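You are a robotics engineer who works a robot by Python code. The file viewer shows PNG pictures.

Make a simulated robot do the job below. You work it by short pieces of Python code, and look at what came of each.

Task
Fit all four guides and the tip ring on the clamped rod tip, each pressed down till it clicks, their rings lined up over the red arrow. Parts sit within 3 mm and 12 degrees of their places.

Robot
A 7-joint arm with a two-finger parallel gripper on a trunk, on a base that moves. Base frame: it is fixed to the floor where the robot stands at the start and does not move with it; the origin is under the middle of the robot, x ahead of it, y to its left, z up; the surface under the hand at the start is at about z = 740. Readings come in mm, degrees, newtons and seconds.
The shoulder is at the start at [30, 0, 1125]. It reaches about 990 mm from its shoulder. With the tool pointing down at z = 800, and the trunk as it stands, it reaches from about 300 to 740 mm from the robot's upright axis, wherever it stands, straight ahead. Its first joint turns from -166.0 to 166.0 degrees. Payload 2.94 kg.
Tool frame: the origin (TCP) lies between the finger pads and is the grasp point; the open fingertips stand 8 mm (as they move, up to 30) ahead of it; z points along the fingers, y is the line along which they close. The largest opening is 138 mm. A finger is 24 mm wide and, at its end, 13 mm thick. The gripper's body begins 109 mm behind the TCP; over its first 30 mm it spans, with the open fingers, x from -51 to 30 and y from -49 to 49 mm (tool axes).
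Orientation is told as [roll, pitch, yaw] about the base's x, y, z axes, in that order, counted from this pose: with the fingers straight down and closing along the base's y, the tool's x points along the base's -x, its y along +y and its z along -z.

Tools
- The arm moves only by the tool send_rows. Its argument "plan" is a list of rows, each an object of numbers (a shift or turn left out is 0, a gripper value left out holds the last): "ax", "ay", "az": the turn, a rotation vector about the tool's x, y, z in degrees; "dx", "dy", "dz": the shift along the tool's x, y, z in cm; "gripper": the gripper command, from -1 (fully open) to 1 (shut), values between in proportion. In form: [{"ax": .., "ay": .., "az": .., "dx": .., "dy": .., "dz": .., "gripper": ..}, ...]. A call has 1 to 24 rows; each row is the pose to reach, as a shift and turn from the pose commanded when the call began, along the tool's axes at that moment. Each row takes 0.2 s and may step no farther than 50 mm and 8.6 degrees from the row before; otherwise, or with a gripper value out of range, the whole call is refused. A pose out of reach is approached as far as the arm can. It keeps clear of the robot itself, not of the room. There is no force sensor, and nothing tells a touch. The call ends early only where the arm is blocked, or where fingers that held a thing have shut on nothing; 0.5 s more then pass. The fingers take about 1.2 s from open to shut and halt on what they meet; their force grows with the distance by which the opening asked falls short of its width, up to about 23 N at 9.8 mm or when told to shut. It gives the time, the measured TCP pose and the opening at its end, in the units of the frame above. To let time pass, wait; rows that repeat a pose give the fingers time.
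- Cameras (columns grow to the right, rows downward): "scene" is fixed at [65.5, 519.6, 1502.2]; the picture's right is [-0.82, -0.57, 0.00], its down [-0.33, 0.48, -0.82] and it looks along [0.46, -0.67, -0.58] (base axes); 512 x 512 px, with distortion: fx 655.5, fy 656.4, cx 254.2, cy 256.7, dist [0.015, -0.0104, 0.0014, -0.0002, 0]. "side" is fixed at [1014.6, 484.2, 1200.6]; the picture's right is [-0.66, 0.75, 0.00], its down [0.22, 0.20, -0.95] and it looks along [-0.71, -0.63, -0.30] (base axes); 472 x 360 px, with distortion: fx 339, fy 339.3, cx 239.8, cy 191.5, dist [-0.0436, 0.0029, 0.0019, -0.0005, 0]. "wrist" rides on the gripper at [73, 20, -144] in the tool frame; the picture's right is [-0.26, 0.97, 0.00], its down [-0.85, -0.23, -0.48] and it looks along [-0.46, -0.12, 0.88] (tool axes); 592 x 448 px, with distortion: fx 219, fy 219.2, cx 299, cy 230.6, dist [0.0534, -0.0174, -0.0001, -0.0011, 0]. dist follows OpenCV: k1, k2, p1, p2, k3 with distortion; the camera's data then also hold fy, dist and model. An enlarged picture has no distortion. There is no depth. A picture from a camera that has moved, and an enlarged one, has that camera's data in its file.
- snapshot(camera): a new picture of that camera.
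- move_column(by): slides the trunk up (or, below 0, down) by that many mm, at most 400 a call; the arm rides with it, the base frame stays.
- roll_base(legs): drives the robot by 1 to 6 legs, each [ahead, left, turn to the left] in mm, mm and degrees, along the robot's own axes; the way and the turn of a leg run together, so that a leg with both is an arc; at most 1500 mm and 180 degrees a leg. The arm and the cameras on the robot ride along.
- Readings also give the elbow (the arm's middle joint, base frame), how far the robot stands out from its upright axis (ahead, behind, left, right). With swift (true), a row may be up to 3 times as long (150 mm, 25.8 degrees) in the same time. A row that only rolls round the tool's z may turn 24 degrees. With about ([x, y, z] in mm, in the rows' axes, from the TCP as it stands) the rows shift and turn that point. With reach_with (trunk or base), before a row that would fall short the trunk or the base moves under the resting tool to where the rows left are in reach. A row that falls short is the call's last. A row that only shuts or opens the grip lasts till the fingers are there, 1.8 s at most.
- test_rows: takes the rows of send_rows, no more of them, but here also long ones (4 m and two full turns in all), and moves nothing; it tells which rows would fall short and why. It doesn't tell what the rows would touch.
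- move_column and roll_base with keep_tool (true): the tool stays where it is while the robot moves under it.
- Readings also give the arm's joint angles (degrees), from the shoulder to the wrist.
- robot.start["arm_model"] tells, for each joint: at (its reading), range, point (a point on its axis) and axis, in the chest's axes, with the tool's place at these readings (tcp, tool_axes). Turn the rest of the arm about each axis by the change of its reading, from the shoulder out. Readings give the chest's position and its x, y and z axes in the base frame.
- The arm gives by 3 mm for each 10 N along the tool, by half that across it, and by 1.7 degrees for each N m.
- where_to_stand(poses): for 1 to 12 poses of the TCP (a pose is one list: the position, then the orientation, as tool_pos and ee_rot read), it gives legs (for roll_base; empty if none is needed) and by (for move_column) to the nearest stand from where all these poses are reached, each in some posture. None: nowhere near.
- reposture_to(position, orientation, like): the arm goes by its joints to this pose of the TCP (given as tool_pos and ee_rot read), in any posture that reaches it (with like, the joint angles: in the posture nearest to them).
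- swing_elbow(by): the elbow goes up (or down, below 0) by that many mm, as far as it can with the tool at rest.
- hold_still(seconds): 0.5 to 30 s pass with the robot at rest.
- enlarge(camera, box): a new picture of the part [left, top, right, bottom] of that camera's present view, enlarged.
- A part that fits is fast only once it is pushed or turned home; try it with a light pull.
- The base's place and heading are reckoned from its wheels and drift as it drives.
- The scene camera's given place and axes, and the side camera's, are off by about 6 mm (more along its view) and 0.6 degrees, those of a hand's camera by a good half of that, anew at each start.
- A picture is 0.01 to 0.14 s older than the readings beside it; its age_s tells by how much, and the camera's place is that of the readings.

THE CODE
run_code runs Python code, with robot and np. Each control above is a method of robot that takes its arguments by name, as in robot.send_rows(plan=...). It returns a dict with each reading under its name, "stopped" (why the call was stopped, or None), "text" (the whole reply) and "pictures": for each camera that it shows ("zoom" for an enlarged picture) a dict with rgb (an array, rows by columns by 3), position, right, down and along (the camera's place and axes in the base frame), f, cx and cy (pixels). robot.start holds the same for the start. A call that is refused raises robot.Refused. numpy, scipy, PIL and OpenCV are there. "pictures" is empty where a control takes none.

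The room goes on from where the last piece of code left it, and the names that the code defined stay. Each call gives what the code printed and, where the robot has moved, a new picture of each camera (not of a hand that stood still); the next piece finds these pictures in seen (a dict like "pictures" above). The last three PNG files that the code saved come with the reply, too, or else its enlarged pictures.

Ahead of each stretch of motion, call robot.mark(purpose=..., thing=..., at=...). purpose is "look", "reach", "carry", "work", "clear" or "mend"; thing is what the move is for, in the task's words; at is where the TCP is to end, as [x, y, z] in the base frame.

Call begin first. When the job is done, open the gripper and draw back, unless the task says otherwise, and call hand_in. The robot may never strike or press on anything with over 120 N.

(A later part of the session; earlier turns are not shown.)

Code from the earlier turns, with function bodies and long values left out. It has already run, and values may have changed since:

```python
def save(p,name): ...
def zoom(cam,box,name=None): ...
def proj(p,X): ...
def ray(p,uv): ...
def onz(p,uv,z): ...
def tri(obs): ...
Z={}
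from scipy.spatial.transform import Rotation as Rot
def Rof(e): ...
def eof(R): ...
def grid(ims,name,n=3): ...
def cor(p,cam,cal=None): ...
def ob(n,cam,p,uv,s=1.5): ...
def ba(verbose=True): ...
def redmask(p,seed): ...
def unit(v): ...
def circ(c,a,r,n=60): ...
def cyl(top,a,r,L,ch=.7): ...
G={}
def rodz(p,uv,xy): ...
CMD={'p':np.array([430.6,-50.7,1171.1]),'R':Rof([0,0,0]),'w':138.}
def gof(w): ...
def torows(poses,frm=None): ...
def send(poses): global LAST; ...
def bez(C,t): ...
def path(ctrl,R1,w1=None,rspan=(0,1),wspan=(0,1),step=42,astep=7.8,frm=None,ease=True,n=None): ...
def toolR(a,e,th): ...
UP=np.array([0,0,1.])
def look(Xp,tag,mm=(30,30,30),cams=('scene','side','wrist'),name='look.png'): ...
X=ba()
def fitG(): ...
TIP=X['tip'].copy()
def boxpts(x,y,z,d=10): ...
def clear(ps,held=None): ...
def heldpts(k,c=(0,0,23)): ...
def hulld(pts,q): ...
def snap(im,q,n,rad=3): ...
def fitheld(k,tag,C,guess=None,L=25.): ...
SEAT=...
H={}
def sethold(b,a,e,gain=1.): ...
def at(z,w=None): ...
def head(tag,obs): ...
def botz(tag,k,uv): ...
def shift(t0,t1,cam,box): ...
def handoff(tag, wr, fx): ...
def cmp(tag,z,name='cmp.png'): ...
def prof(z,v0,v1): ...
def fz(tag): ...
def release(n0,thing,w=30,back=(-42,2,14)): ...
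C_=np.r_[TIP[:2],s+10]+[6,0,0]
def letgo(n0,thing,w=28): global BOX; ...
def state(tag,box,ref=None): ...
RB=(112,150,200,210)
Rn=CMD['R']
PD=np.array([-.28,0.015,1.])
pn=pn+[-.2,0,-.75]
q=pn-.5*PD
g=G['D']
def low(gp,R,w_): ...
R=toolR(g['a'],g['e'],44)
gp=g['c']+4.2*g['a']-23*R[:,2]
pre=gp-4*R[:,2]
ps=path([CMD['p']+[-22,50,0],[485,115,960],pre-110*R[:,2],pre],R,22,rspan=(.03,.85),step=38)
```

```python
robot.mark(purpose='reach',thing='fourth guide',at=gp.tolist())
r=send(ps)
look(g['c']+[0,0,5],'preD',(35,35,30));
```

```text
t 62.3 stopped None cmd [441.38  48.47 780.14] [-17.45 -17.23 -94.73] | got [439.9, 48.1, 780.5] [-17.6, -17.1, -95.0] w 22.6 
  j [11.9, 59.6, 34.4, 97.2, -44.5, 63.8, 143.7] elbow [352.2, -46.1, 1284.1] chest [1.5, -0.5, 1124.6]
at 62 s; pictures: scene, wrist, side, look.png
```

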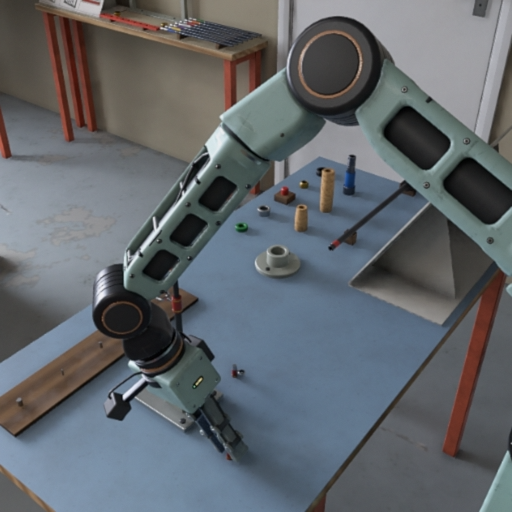

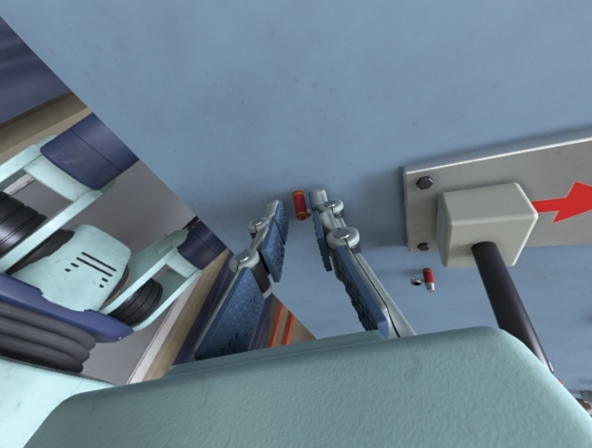

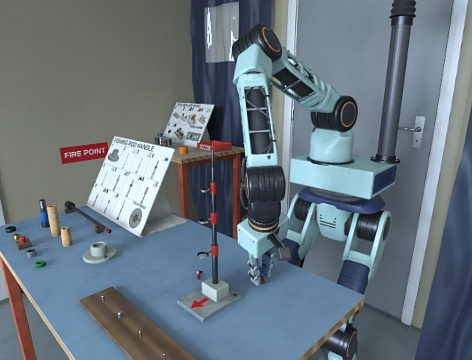

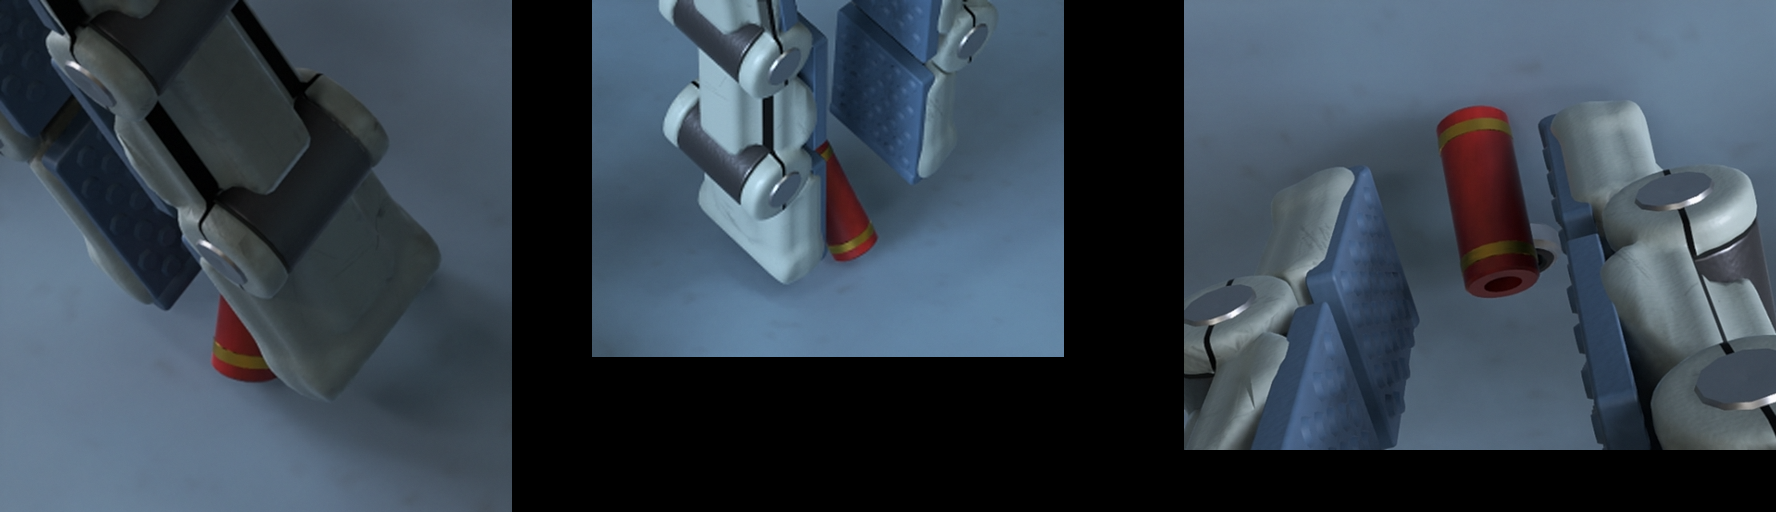

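```python
d=handoff('preD',[(X['Dtop'],(318,283))],[('side',np.array([12,-12.7,30]),(322,183)),('scene',np.array([12,12.7,30]),(166,309))])
assert np.linalg.norm(d)<4
gp2=gp-d
r=send([(gp2,R,None),(gp2,R,0)])
look(g['c']+[0,0,5],'gD',(35,35,25));
```

```text
true-cmd [-1.85  0.07  0.2 ] tool [-0.15 -1.81  0.41] [-0.24  0.29 -0.11  1.37 -0.21 -0.69  0.83 -0.2  -0.42]
t 63.2 stopped None cmd [441.94  47.38 776.3 ] [-17.45 -17.23 -94.73] | got [441.4, 48.1, 776.7] [-17.5, -17.2, -94.8] w 10.2 
  j [11.8, 60.0, 34.1, 96.8, -44.7, 63.6, 143.5] elbow [355.0, -48.6, 1280.7] chest [1.5, -0.5, 1124.6]
at 63 s; pictures: scene, wrist, side, look.png
```

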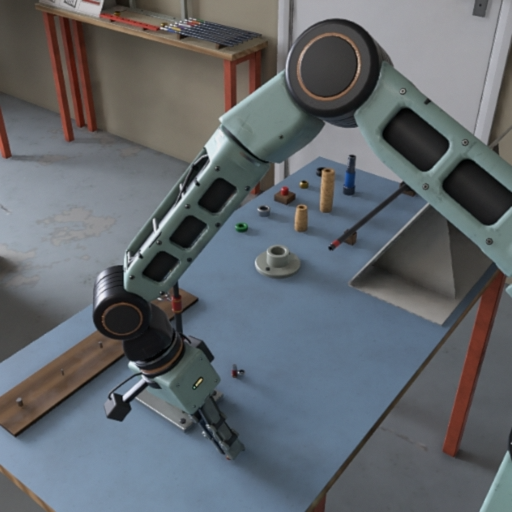

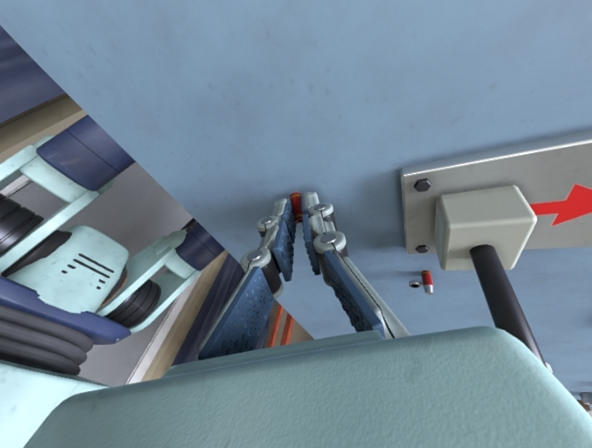

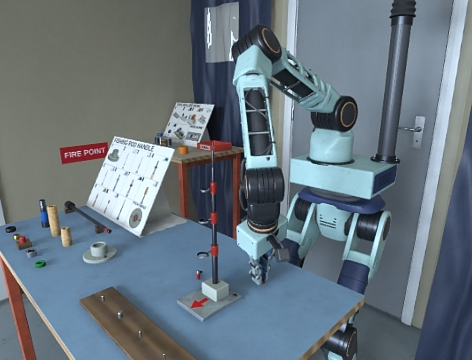

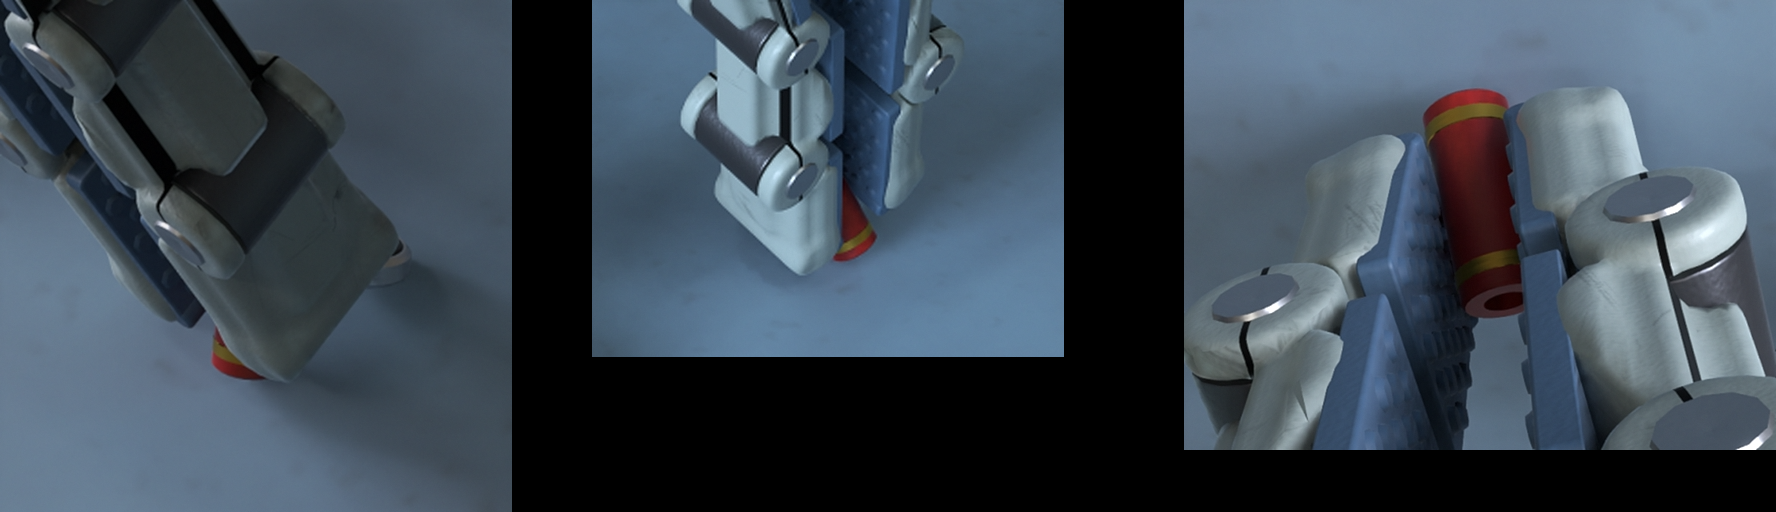

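```python
RI2=Rof([-1.4,-44.3,-3])
hov=TIP+[2.6,-.2,22.5]-23*RI2[:,2]
ps=path([[440,62,950],[465,130,1230],hov+[-5,5,65],hov],RI2,None,rspan=(.06,.88));c_=clear(ps,heldpts('D',(2.9,0,26)));print(len(ps),c_)
assert min(c_[:-3])>35
tr=robot.test_rows(plan=torows(ps))['text'];print(tr);assert 'every row' in tr
robot.mark(purpose='carry',thing='fourth guide',at=hov.tolist())
r=send(ps)
look(TIP+[4,0,15],'hD',(32,30,25));
```

```text
17 [41, 48, 63, 76, 79, 80, 80, 75, 70, 65, 59, 52, 51, 54, 40, 16, 5]
every row is in reach
t 68.3 stopped None cmd [ 535.07    4.25 1133.97] [ -1.4 -44.3  -3. ] | got [536.2, 3.6, 1135.4] [-1.2, -44.3, -3.1] w 10.2 
  j [-41.3, -6.5, -35.5, 127.3, -37.6, 17.0, 40.2] elbow [30.8, -25.3, 1486.6] chest [1.5, -0.6, 1124.6]
at 68 s; pictures: scene, wrist, side, look.png
```

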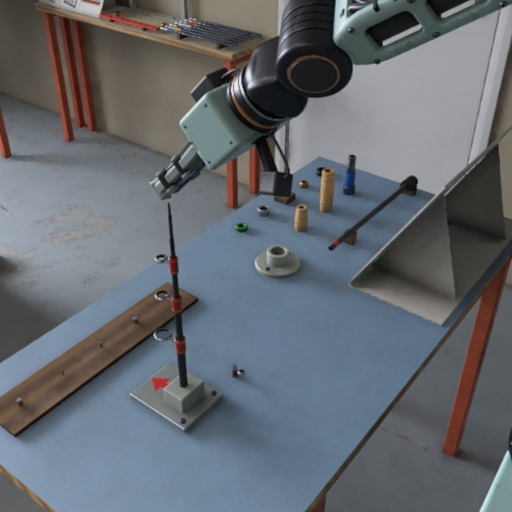

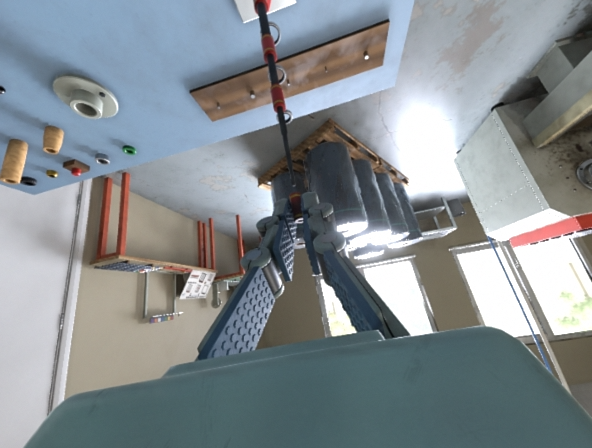

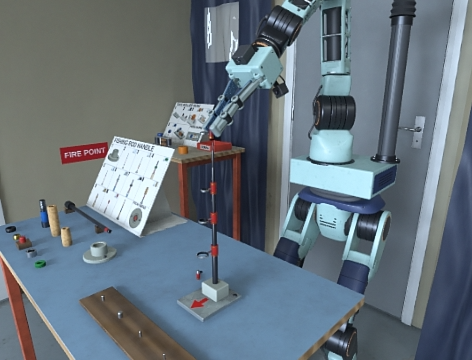

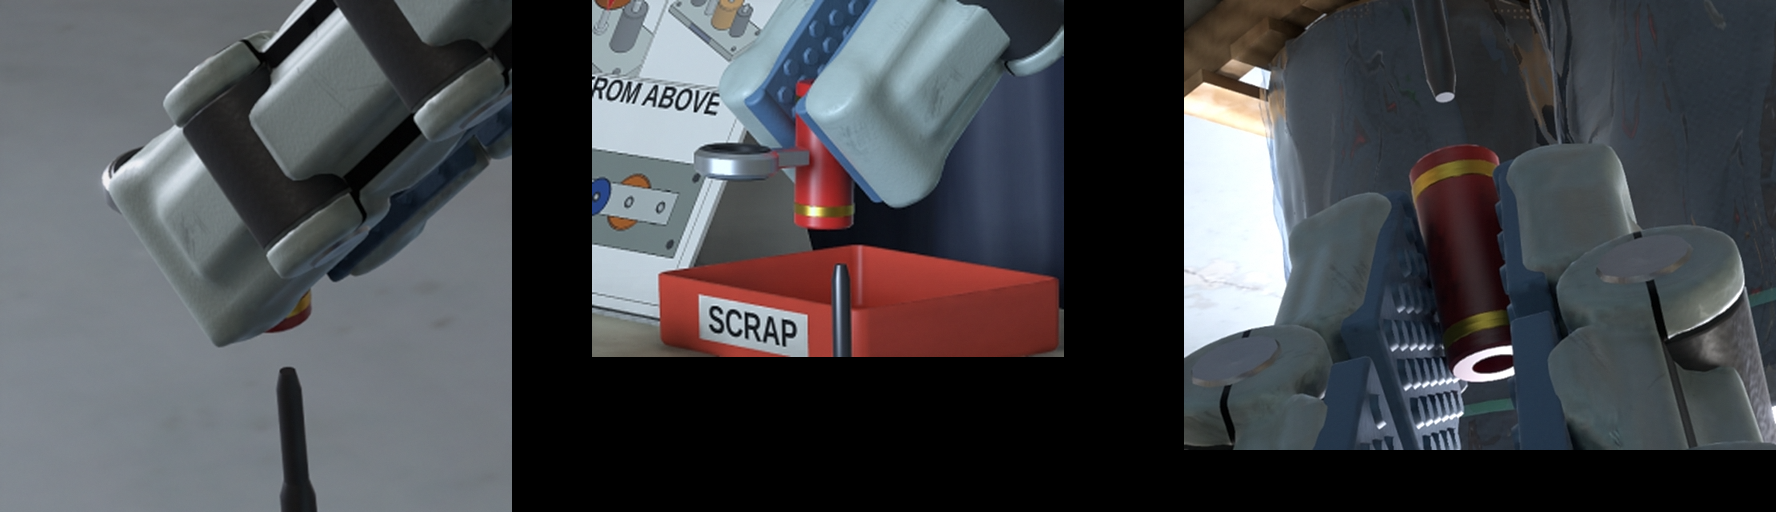

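```python
b,a,e=fitheld('D','hD',{'side':dict(tip=(249,264.5),edge=[(204,90),(203.5,130),(202.5,195),(262,195),(262,221),(232,229.5)],ring=(144,149)),
'wrist':dict(tip=(260.5,97),top=(310,363),edge=[(268,145),(228,190),(264,355)]),
'scene':dict(tip=(288,370),edge=[(311,308),(280,332)])},L=24.1)
```

```text
side shift px [-1.84 -2.87]
wrist shift px [-3.88 10.2 ]
scene shift px [ 0.52 -0.69]
bottom-tip [ 2.86 -1.08  6.88] lean deg [-0.65  1.47] heading -3.7 res [ 0.   0.   0.9  0.3  0.3 -0.7  0.  -0.  -0.2  0.6 -0.  -0.1 -0.1 -0.3  1.3]
at 68 s; pictures: fit.png
```

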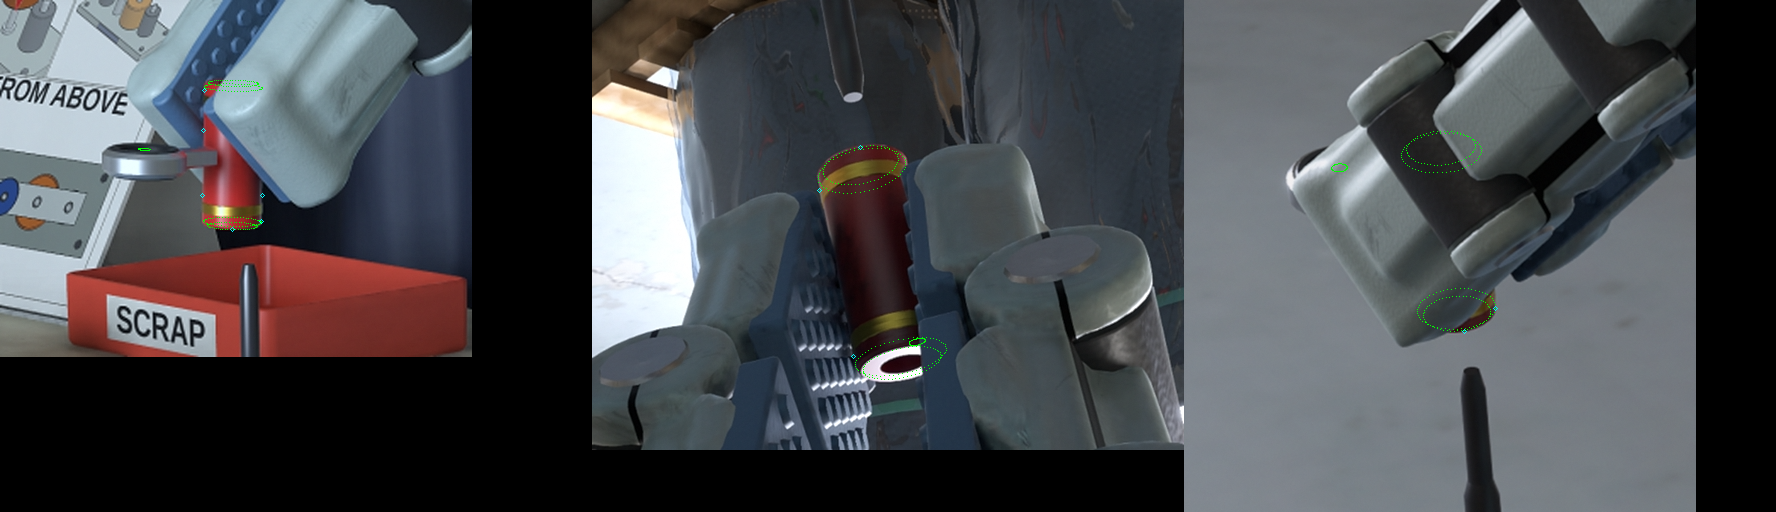

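```python
sethold(b,a,e,.85);s=SEAT['D']
robot.mark(purpose='carry',thing='fourth guide',at=at(s)[0].tolist())
r=send([at(1099),at(1097)])
look(TIP+[4,0,15],'hD2',(32,30,25));
```

```text
t 69.1 stopped None cmd [ 532.5     4.46 1129.27] [  0.29 -43.67  -3.58] | got [531.5, 4.3, 1131.5] [0.3, -43.6, -3.7] w 10.2 
  j [-42.9, -6.7, -37.7, 127.7, -33.2, 16.5, 35.8] elbow [33.7, -25.1, 1487.2] chest [1.5, -0.4, 1124.6]
at 69 s; pictures: scene, wrist, side, look.png
```

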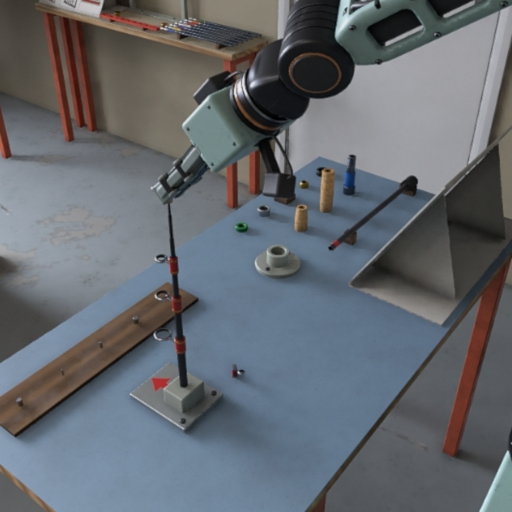

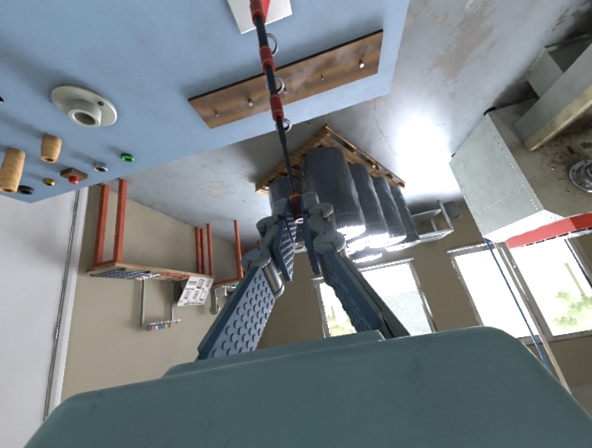

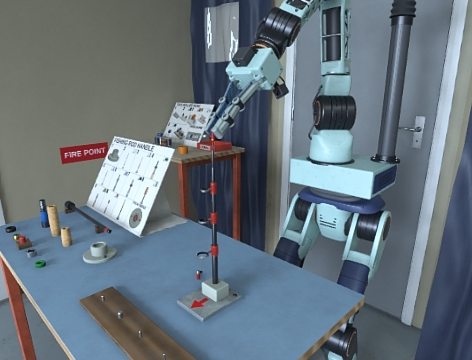

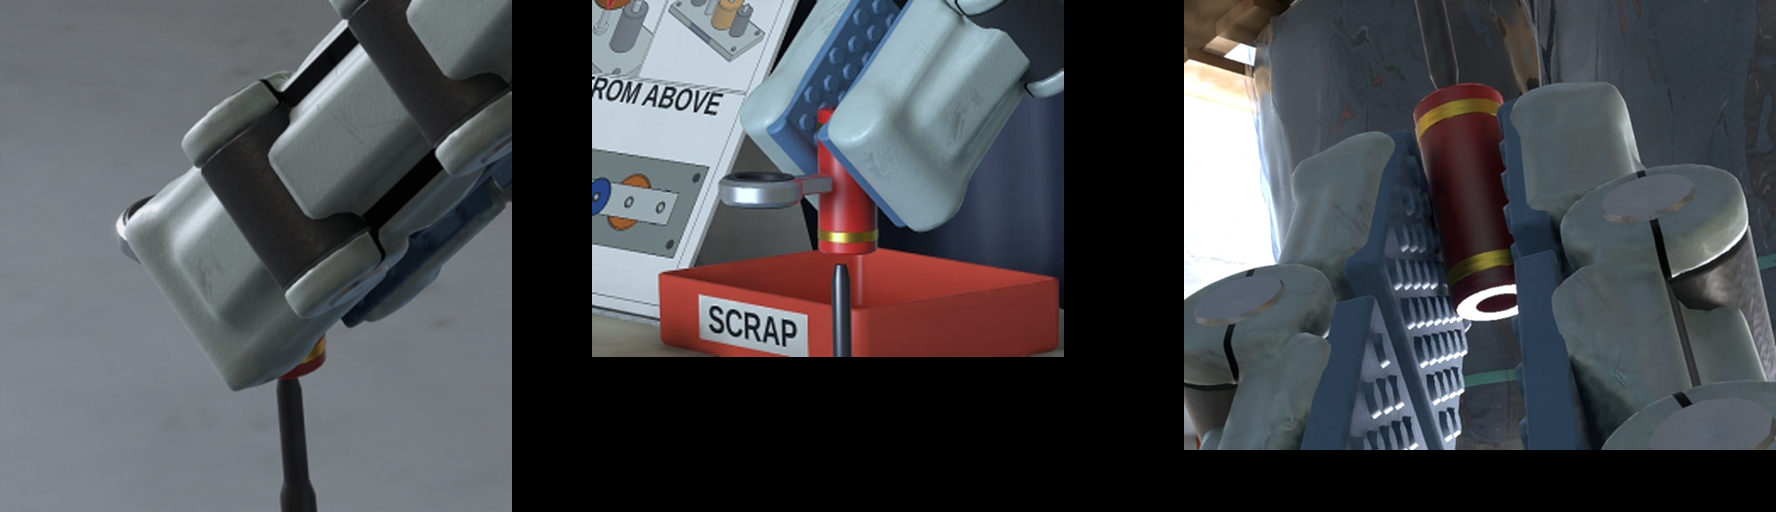

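```python
zb=botz('hD2','D',254.5);print(zb)
H['b']=H['b']+H['R'].T@[-.8,.95,zb-1097]
r=send([at(z) for z in [1097.3,1096,1093,1088,1083]])
look(TIP+[4,0,0],'mD',(32,30,25));
```

```text
1097.8840891758757
t 70.6 stopped None cmd [ 533.3     3.51 1114.39] [  0.29 -43.67  -3.58] | got [533.7, 3.4, 1116.4] [0.3, -43.6, -3.7] w 10.2 
  j [-42.1, -4.9, -37.9, 129.0, -33.6, 13.4, 36.6] elbow [41.0, -18.5, 1486.0] chest [1.4, -0.5, 1124.6]
at 71 s; pictures: scene, wrist, side, look.png
```

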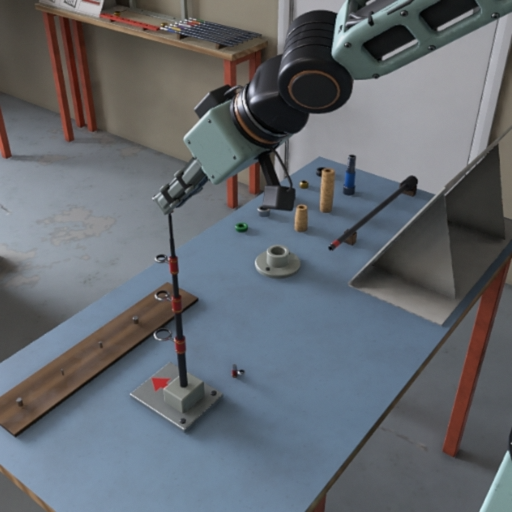

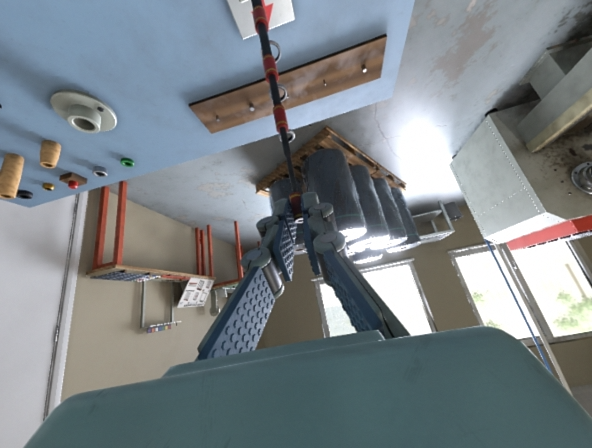

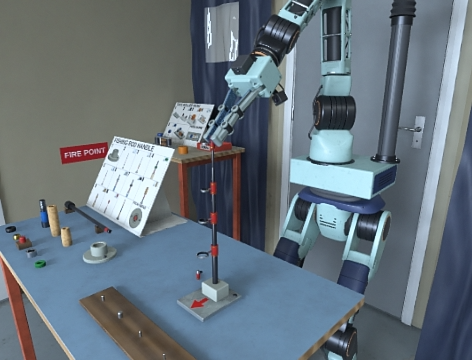

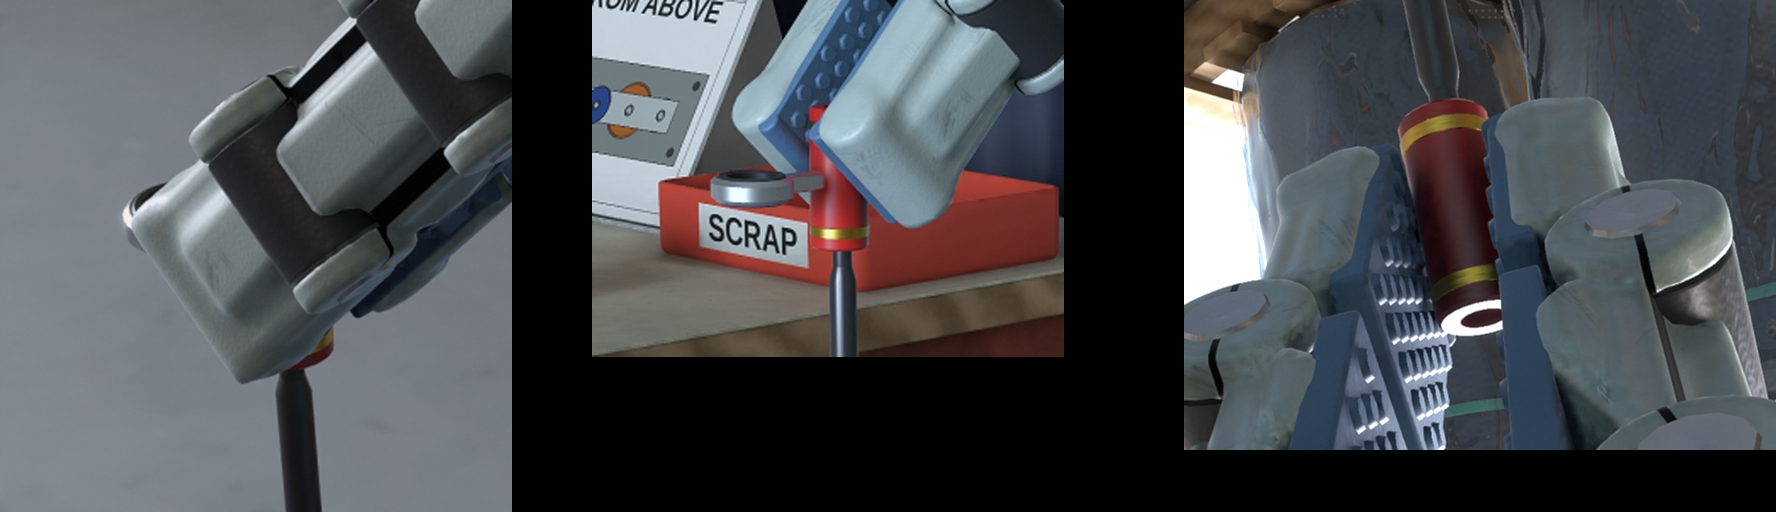

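```python
zb=botz('mD','D',251.5);print(zb)
Z['wrist','farfree']=zoom('wrist',[150,295,230,355]);Z['wrist','far2free']=zoom('wrist',[130,225,230,300])
H['b']=H['b']+H['R'].T@[.1,-.4,zb-1083]
def atp(n0,z): q=at(n0);return (q[0]+z*PD,q[1],None)
n0=s+1.3
robot.mark(purpose='work',thing='fourth guide',at=atp(n0,-4.5)[0].tolist())
r=send([at(z) for z in [1080,1075,1067,1058,n0+6,n0+1.5]]+[atp(n0,-2),atp(n0,-4.5)])
C_=np.r_[TIP[:2],s+10]+[6,0,0]
state('sD',None);cmp('sD',1020)
Z['wrist','far2']=zoom('wrist',[130,225,230,300]);print(shift('far2free','far2','wrist',(120,80,470,370)))
```

```text
1082.6190649584516
t 72.5 stopped None cmd [ 534.46    3.85 1071.14] [  0.29 -43.67  -3.58] | got [533.4, 3.6, 1076.5] [0.4, -43.9, -3.8] w 10.2 
  j [-38.6, 0.2, -36.1, 132.6, -47.9, 5.0, 52.3] elbow [64.2, 3.8, 1485.6] chest [-0.8, -0.2, 1124.9]
[-3.27 17.2   0.92]
at 72 s; pictures: scene, wrist, side, look.png, cmp.png
```

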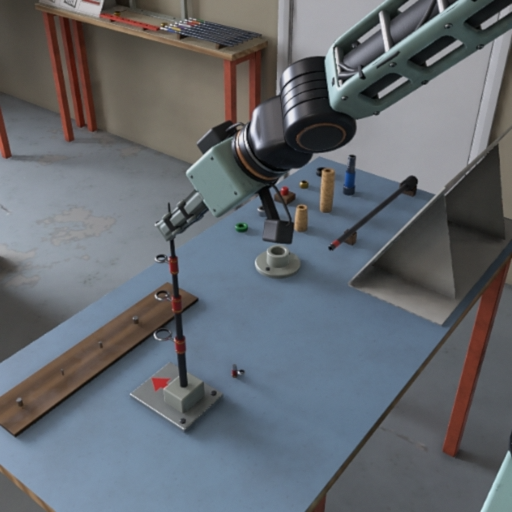

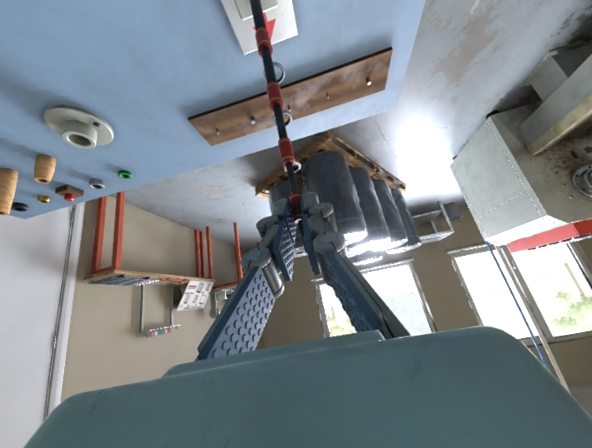

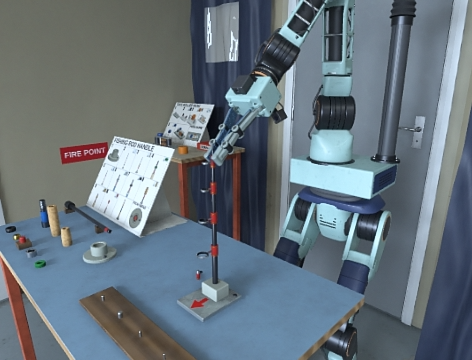

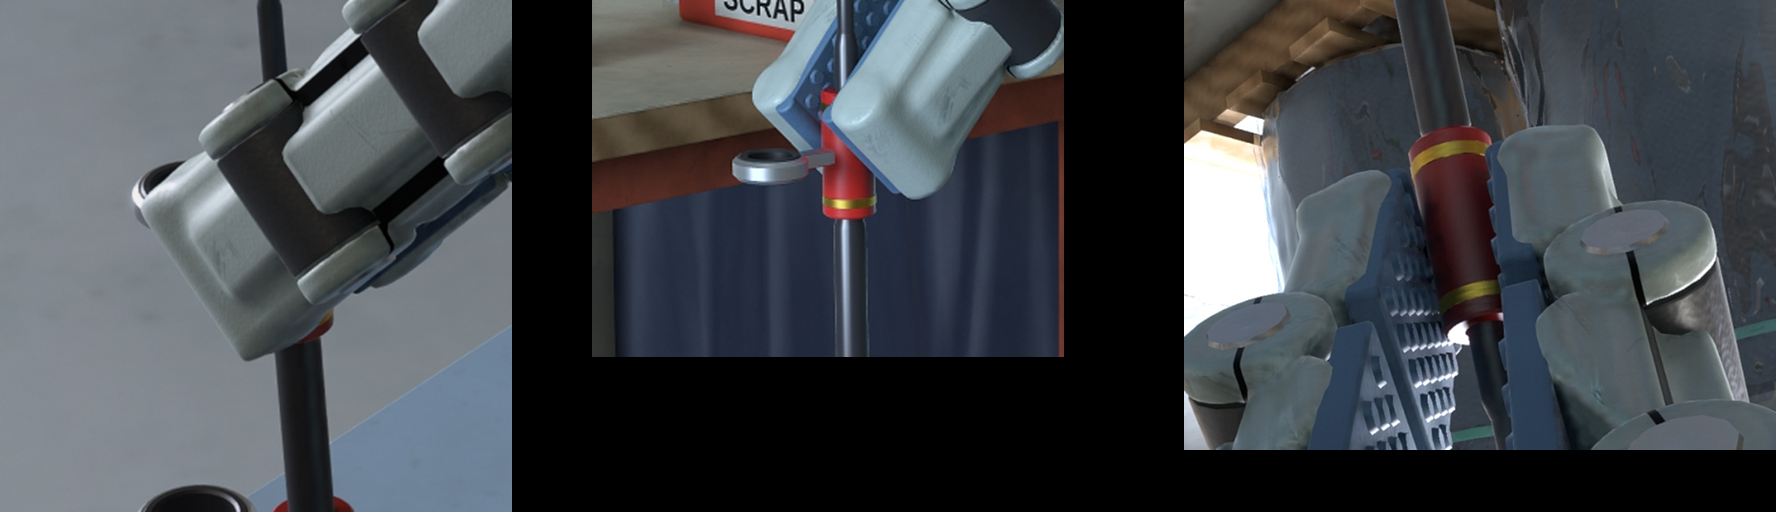

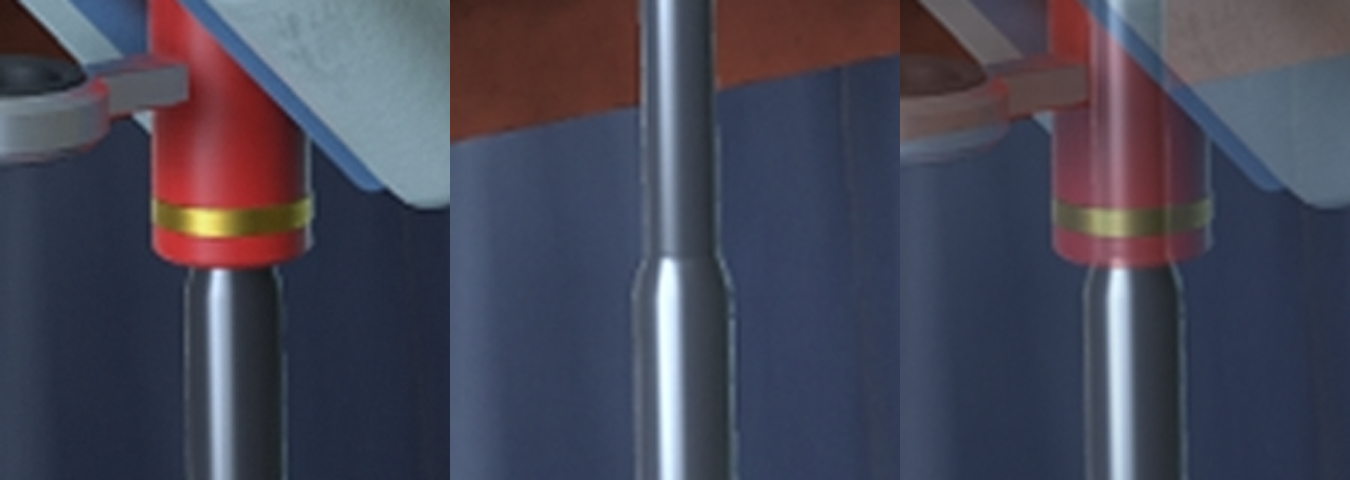

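```python
n0=botz('sD','D',219.3);print(n0,s)
RB=(132,140,212,192)
robot.mark(purpose='work',thing='fourth guide',at=atp(n0,1)[0].tolist())
r=send([atp(n0,z) for z in (-1.5,.4,.8,.9,.95)]);state('pD',RB,'sD')
```

```text
1044.1951058902112 1042.5732548090216
t 73.5 stopped None cmd [ 532.94    3.93 1076.91] [  0.29 -43.67  -3.58] | got [533.6, 3.7, 1076.6] [0.3, -43.5, -3.6] w 10.2 
  j [-38.5, 0.0, -35.9, 132.3, -44.0, 5.8, 48.4] elbow [63.8, 2.0, 1488.1] chest [-0.1, 0.0, 1124.3]
pD part up mm -0.06 hand body up mm 0.43 far px [2.42 8.11 0.94]
at 74 s; pictures: scene, wrist, side, look.png
```

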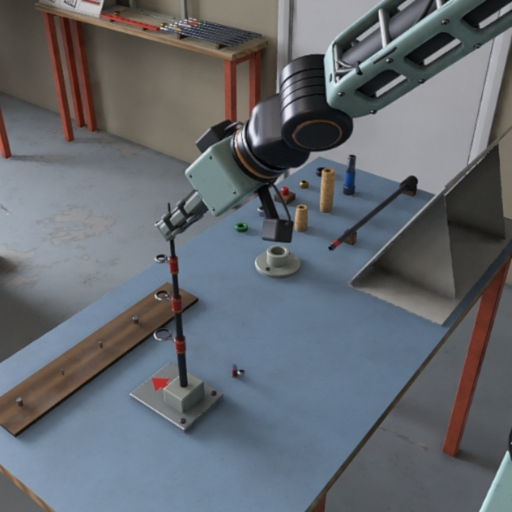

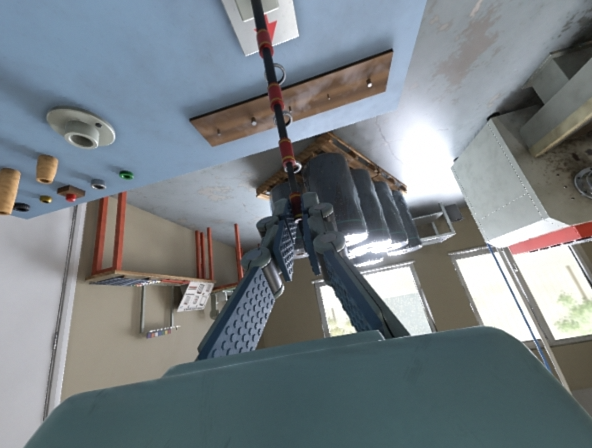

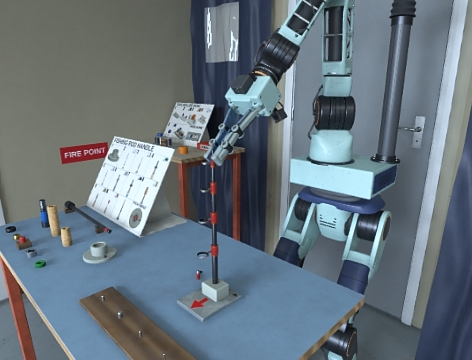

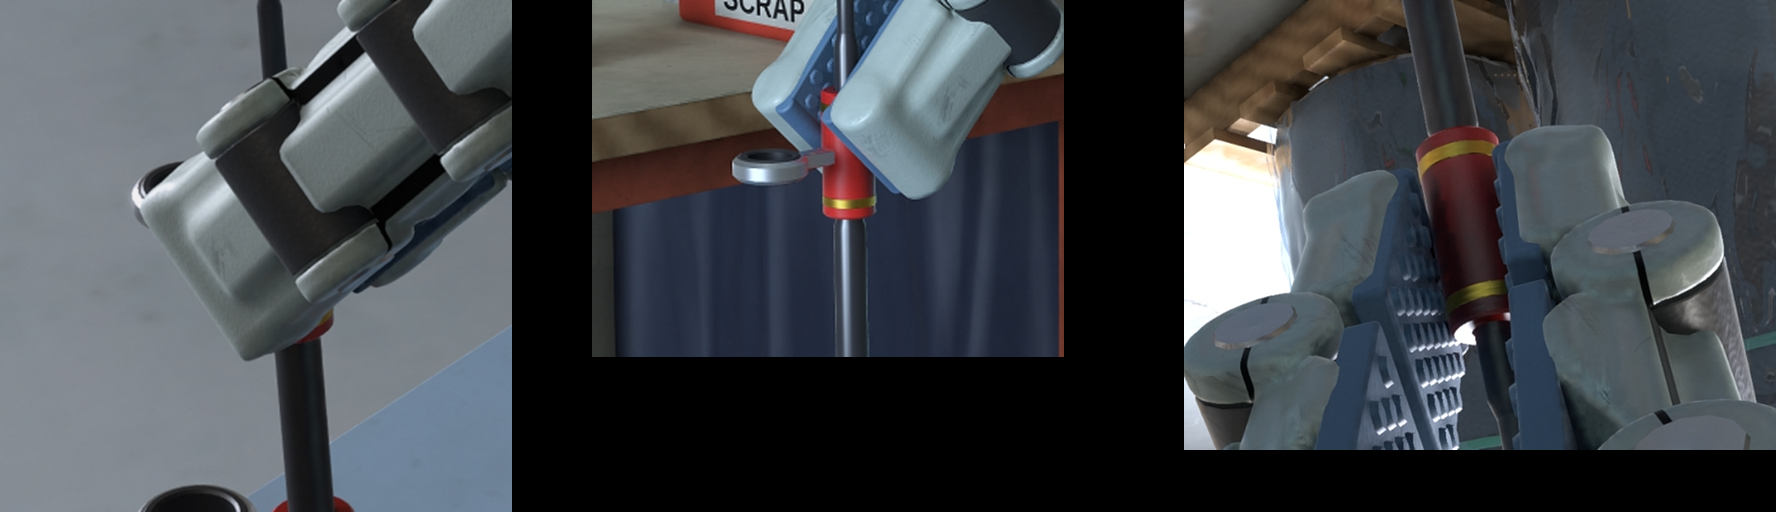

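```python
letgo(n0,'fourth guide',24)
look(C_,'rD',(34,34,28));print(shift('sD','rD','side',RB))
d=X['Tring']-X['Ttop'];hT=np.degrees(np.arctan2(d[1],d[0]));eT=unit([d[0],d[1],0]);print(hT)
gT=np.r_[X['Ttop'][:2],739+4+30]-4.8*eT
for y0,y1 in ((hT+180,177),(hT,-3)):
    seq=[(CMD['p']+[-42,2,14],CMD['R'],None),(np.array([490,-95,950.]),Rof([0,-10,y0/2]),None),(gT,Rof([0,0,y0]),None),(gT+[0,0,200],Rof([0,0,(y0+y1)/2]),None),(np.array([544,3,1140.]),Rof([0,0,y1]),None),(np.array([544,3,1105.]),Rof([0,0,y1]),None)]
    print(y0,y1,robot.test_rows(plan=torows(seq))['text'])
```

```text
t 74.3 stopped None cmd [ 533.2     3.91 1075.36] [  0.29 -43.67  -3.58] | got [533.4, 4.5, 1076.1] [0.3, -43.5, -3.6] w 24.1 
  j [-38.5, 0.2, -35.9, 132.3, -43.9, 5.7, 48.4] elbow [64.5, 2.1, 1488.5] chest [-0.2, 0.0, 1124.4]
hand moved up -0.6608588898945285 so the pull was 0.8891411101054261 mm [0.13 2.12 0.99]
[-0.34  0.45  0.87]
-164.11930893749238
15.880691062507623 177 every row is in reach
-164.11930893749238 -3 every row is in reach
at 74 s; pictures: scene, wrist, side, look.png
```

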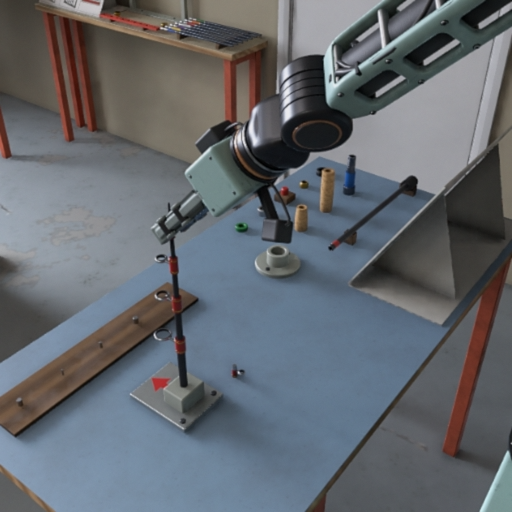

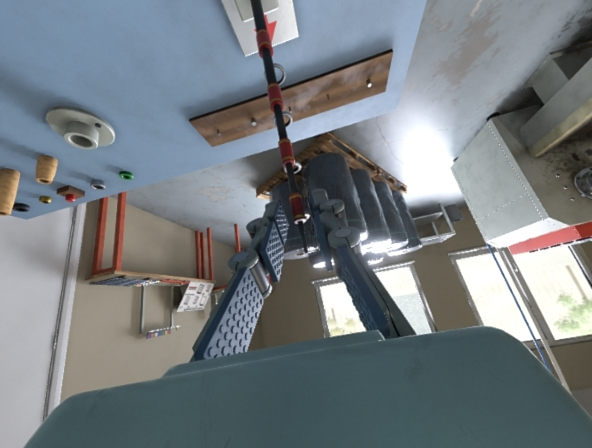

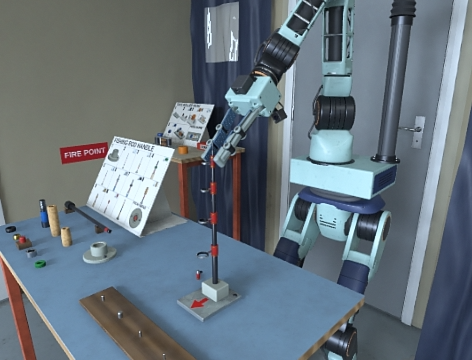

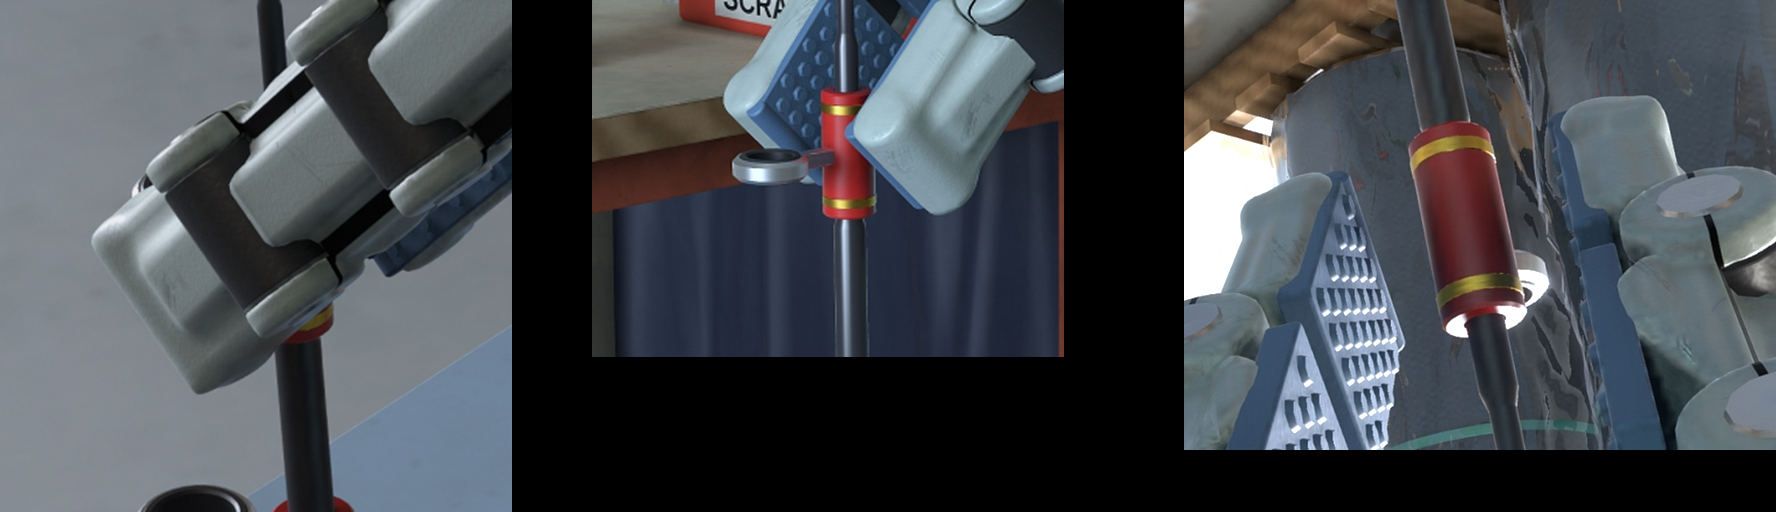

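```python
G['T']=dict(r=4.2,rr=12.1,a=UP,e=eT)
R=Rof([0,-6,hT+180]);RT=Rof([0,-6,177])
bT=np.r_[X['Ttop'][:2]+[.3,.1],739.]
gp=bT+[0,0,5]-5.6*eT-30*R[:,2];pre=gp-4*R[:,2]
bt=R.T@(bT-gp);print(bt,low(gp,R,22))
p1=CMD['p']+[-42,2,14];f=dict(p=p1,R=CMD['R'],w=24)
ps=[(CMD['p']+[-14,.7,5],CMD['R'],None),(p1,CMD['R'],None)]+path([p1+[-35,-35,8],[490,-110,1050],pre-150*R[:,2],pre],R,None,rspan=(.05,.8),frm=f,step=38)
print(len(ps),clear(ps))
hov=TIP+[0,0,7]-RT@bt
for y in (177,187):
    print(robot.test_rows(plan=torows(ps+[(gp+[0,-20,200],Rof([0,-6,95]),None),(hov,Rof([0,-6,y]),None),(hov-[0,0,32],Rof([0,-6,y]),None)]))['text'])
```

```text
[ 6.09  0.   34.39] 742.7456584407881
14 [0, 8, 30, 37, 43, 51, 57, 60, 61, 57, 46, 43, 41, 40]
would fall short: row 16, 17 (row 16: joint 3, 7 at its end (1 is at the shoulder); short by 20.0 mm and 27.0 degrees; another posture of the arm reaches the last pose; with reach_with the robot looks for a place from which the rows are in reach)
would fall short: row 16, 17 (row 16: joint 3, 7 at its end (1 is at the shoulder); short by 11.0 mm and 14.0 degrees; another posture of the arm reaches the last pose; with reach_with the robot looks for a place from which the rows are in reach)
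at 74 s; pictures: scene, wrist, side
```

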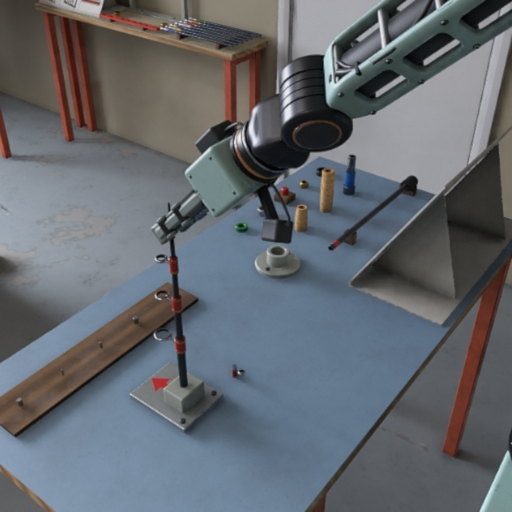

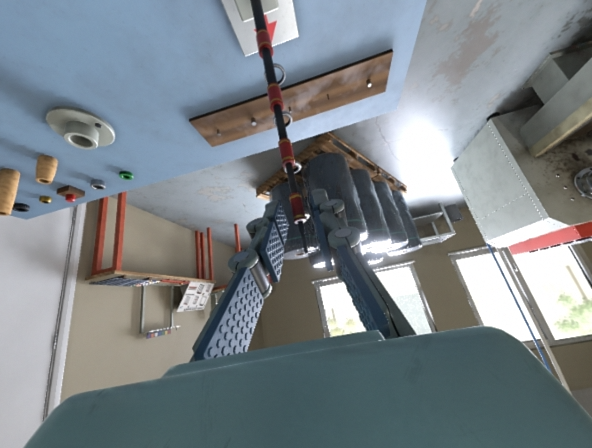

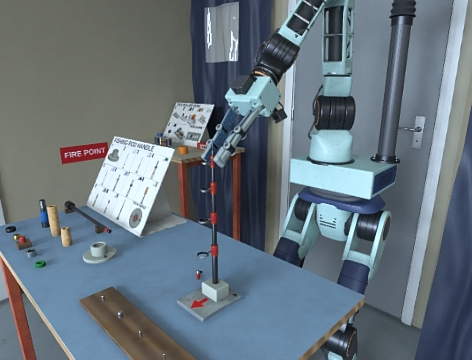

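```python
R=Rof([0,0,hT]);RT=Rof([0,0,-3])
gp=bT+[0,0,4.5]-5.0*eT-30*R[:,2];pre=gp-4*R[:,2];bt=R.T@(bT-gp);print(bt)
def epath(ctrl,e0,e1,spans,frm,step=38,astep=8.2):
    ts=np.linspace(0,1,401);P=np.array([bez([frm]+list(ctrl),t) for t in ts])
    s_=np.r_[0,np.cumsum(np.linalg.norm(np.diff(P,axis=0),axis=1))];u=s_/s_[-1]
    E=np.stack([e0[i]+(e1[i]-e0[i])*np.clip((u-spans[i][0])/(spans[i][1]-spans[i][0]),0,1) for i in range(3)],1)
    Rr=Rot.from_euler('xyz',E,degrees=True);da=np.degrees((Rr[:-1].inv()*Rr[1:]).magnitude())
    c=np.r_[0,np.cumsum(np.maximum(np.diff(s_)/step,da/astep))];N=int(np.ceil(c[-1]+1.6))
    v=np.ones(N);v[0]=.5;v[-2]=.65;v[-1]=.27
    return [(np.array([np.interp(q,c,P[:,i]) for i in range(3)]),Rof([np.interp(q,c,E[:,i]) for i in range(3)]),None) for q in np.cumsum(v)/v.sum()*c[-1]]
e0=eof(CMD['R']);e1=e0+[0,14,0]
ps0=[(CMD['p']+[-14,.7,5],Rof(e0+[0,2,0]),None),(CMD['p']+[-32,1.5,10],Rof(e0+[0,8,0]),None),(CMD['p']+[-46,2,14],Rof(e1),None)]
p1=ps0[-1][0]
ps=epath([p1+[-30,-45,5],[490,-140,1070],pre+[0,-12,170],pre],e1,[0,0,hT],[(0,.5),(0,.55),(0,.66)],p1)
print(len(ps),clear(ps0+ps))
hov=TIP+[1,0,7]-RT@bt
ps2=epath([gp+[0,-15,190],[515,-135,1230],hov+[0,-5,65],hov],[0,0,hT],[0,0,-3],[(0,1),(0,1),(.25,.92)],gp)
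print(len(ps2),clear(ps2)[1:])
print(robot.test_rows(plan=torows((ps0+ps)[::-2][::-1]))['text'])
print(robot.test_rows(plan=torows((ps0+ps)[::-3][::-1]+ps2[::-3][::-1]))['text'])
```

```text
[-5.   0.  34.5]
26 [0, 6, 24, 36, 37, 34, 34, 40, 49, 57, 59, 59, 56, 46, 30, 20, 11, 5, 8, 23, 39, 51, 44, 43, 43, 39, 36, 34, 33]
26 [35, 38, 41, 38, 39, 45, 44, 31, 27, 30, 44, 60, 75, 73, 65, 58, 51, 44, 43, 43, 46, 48, 41, 21, 11]
every row is in reach
every row is in reach
at 74 s; pictures: scene, wrist, side
```

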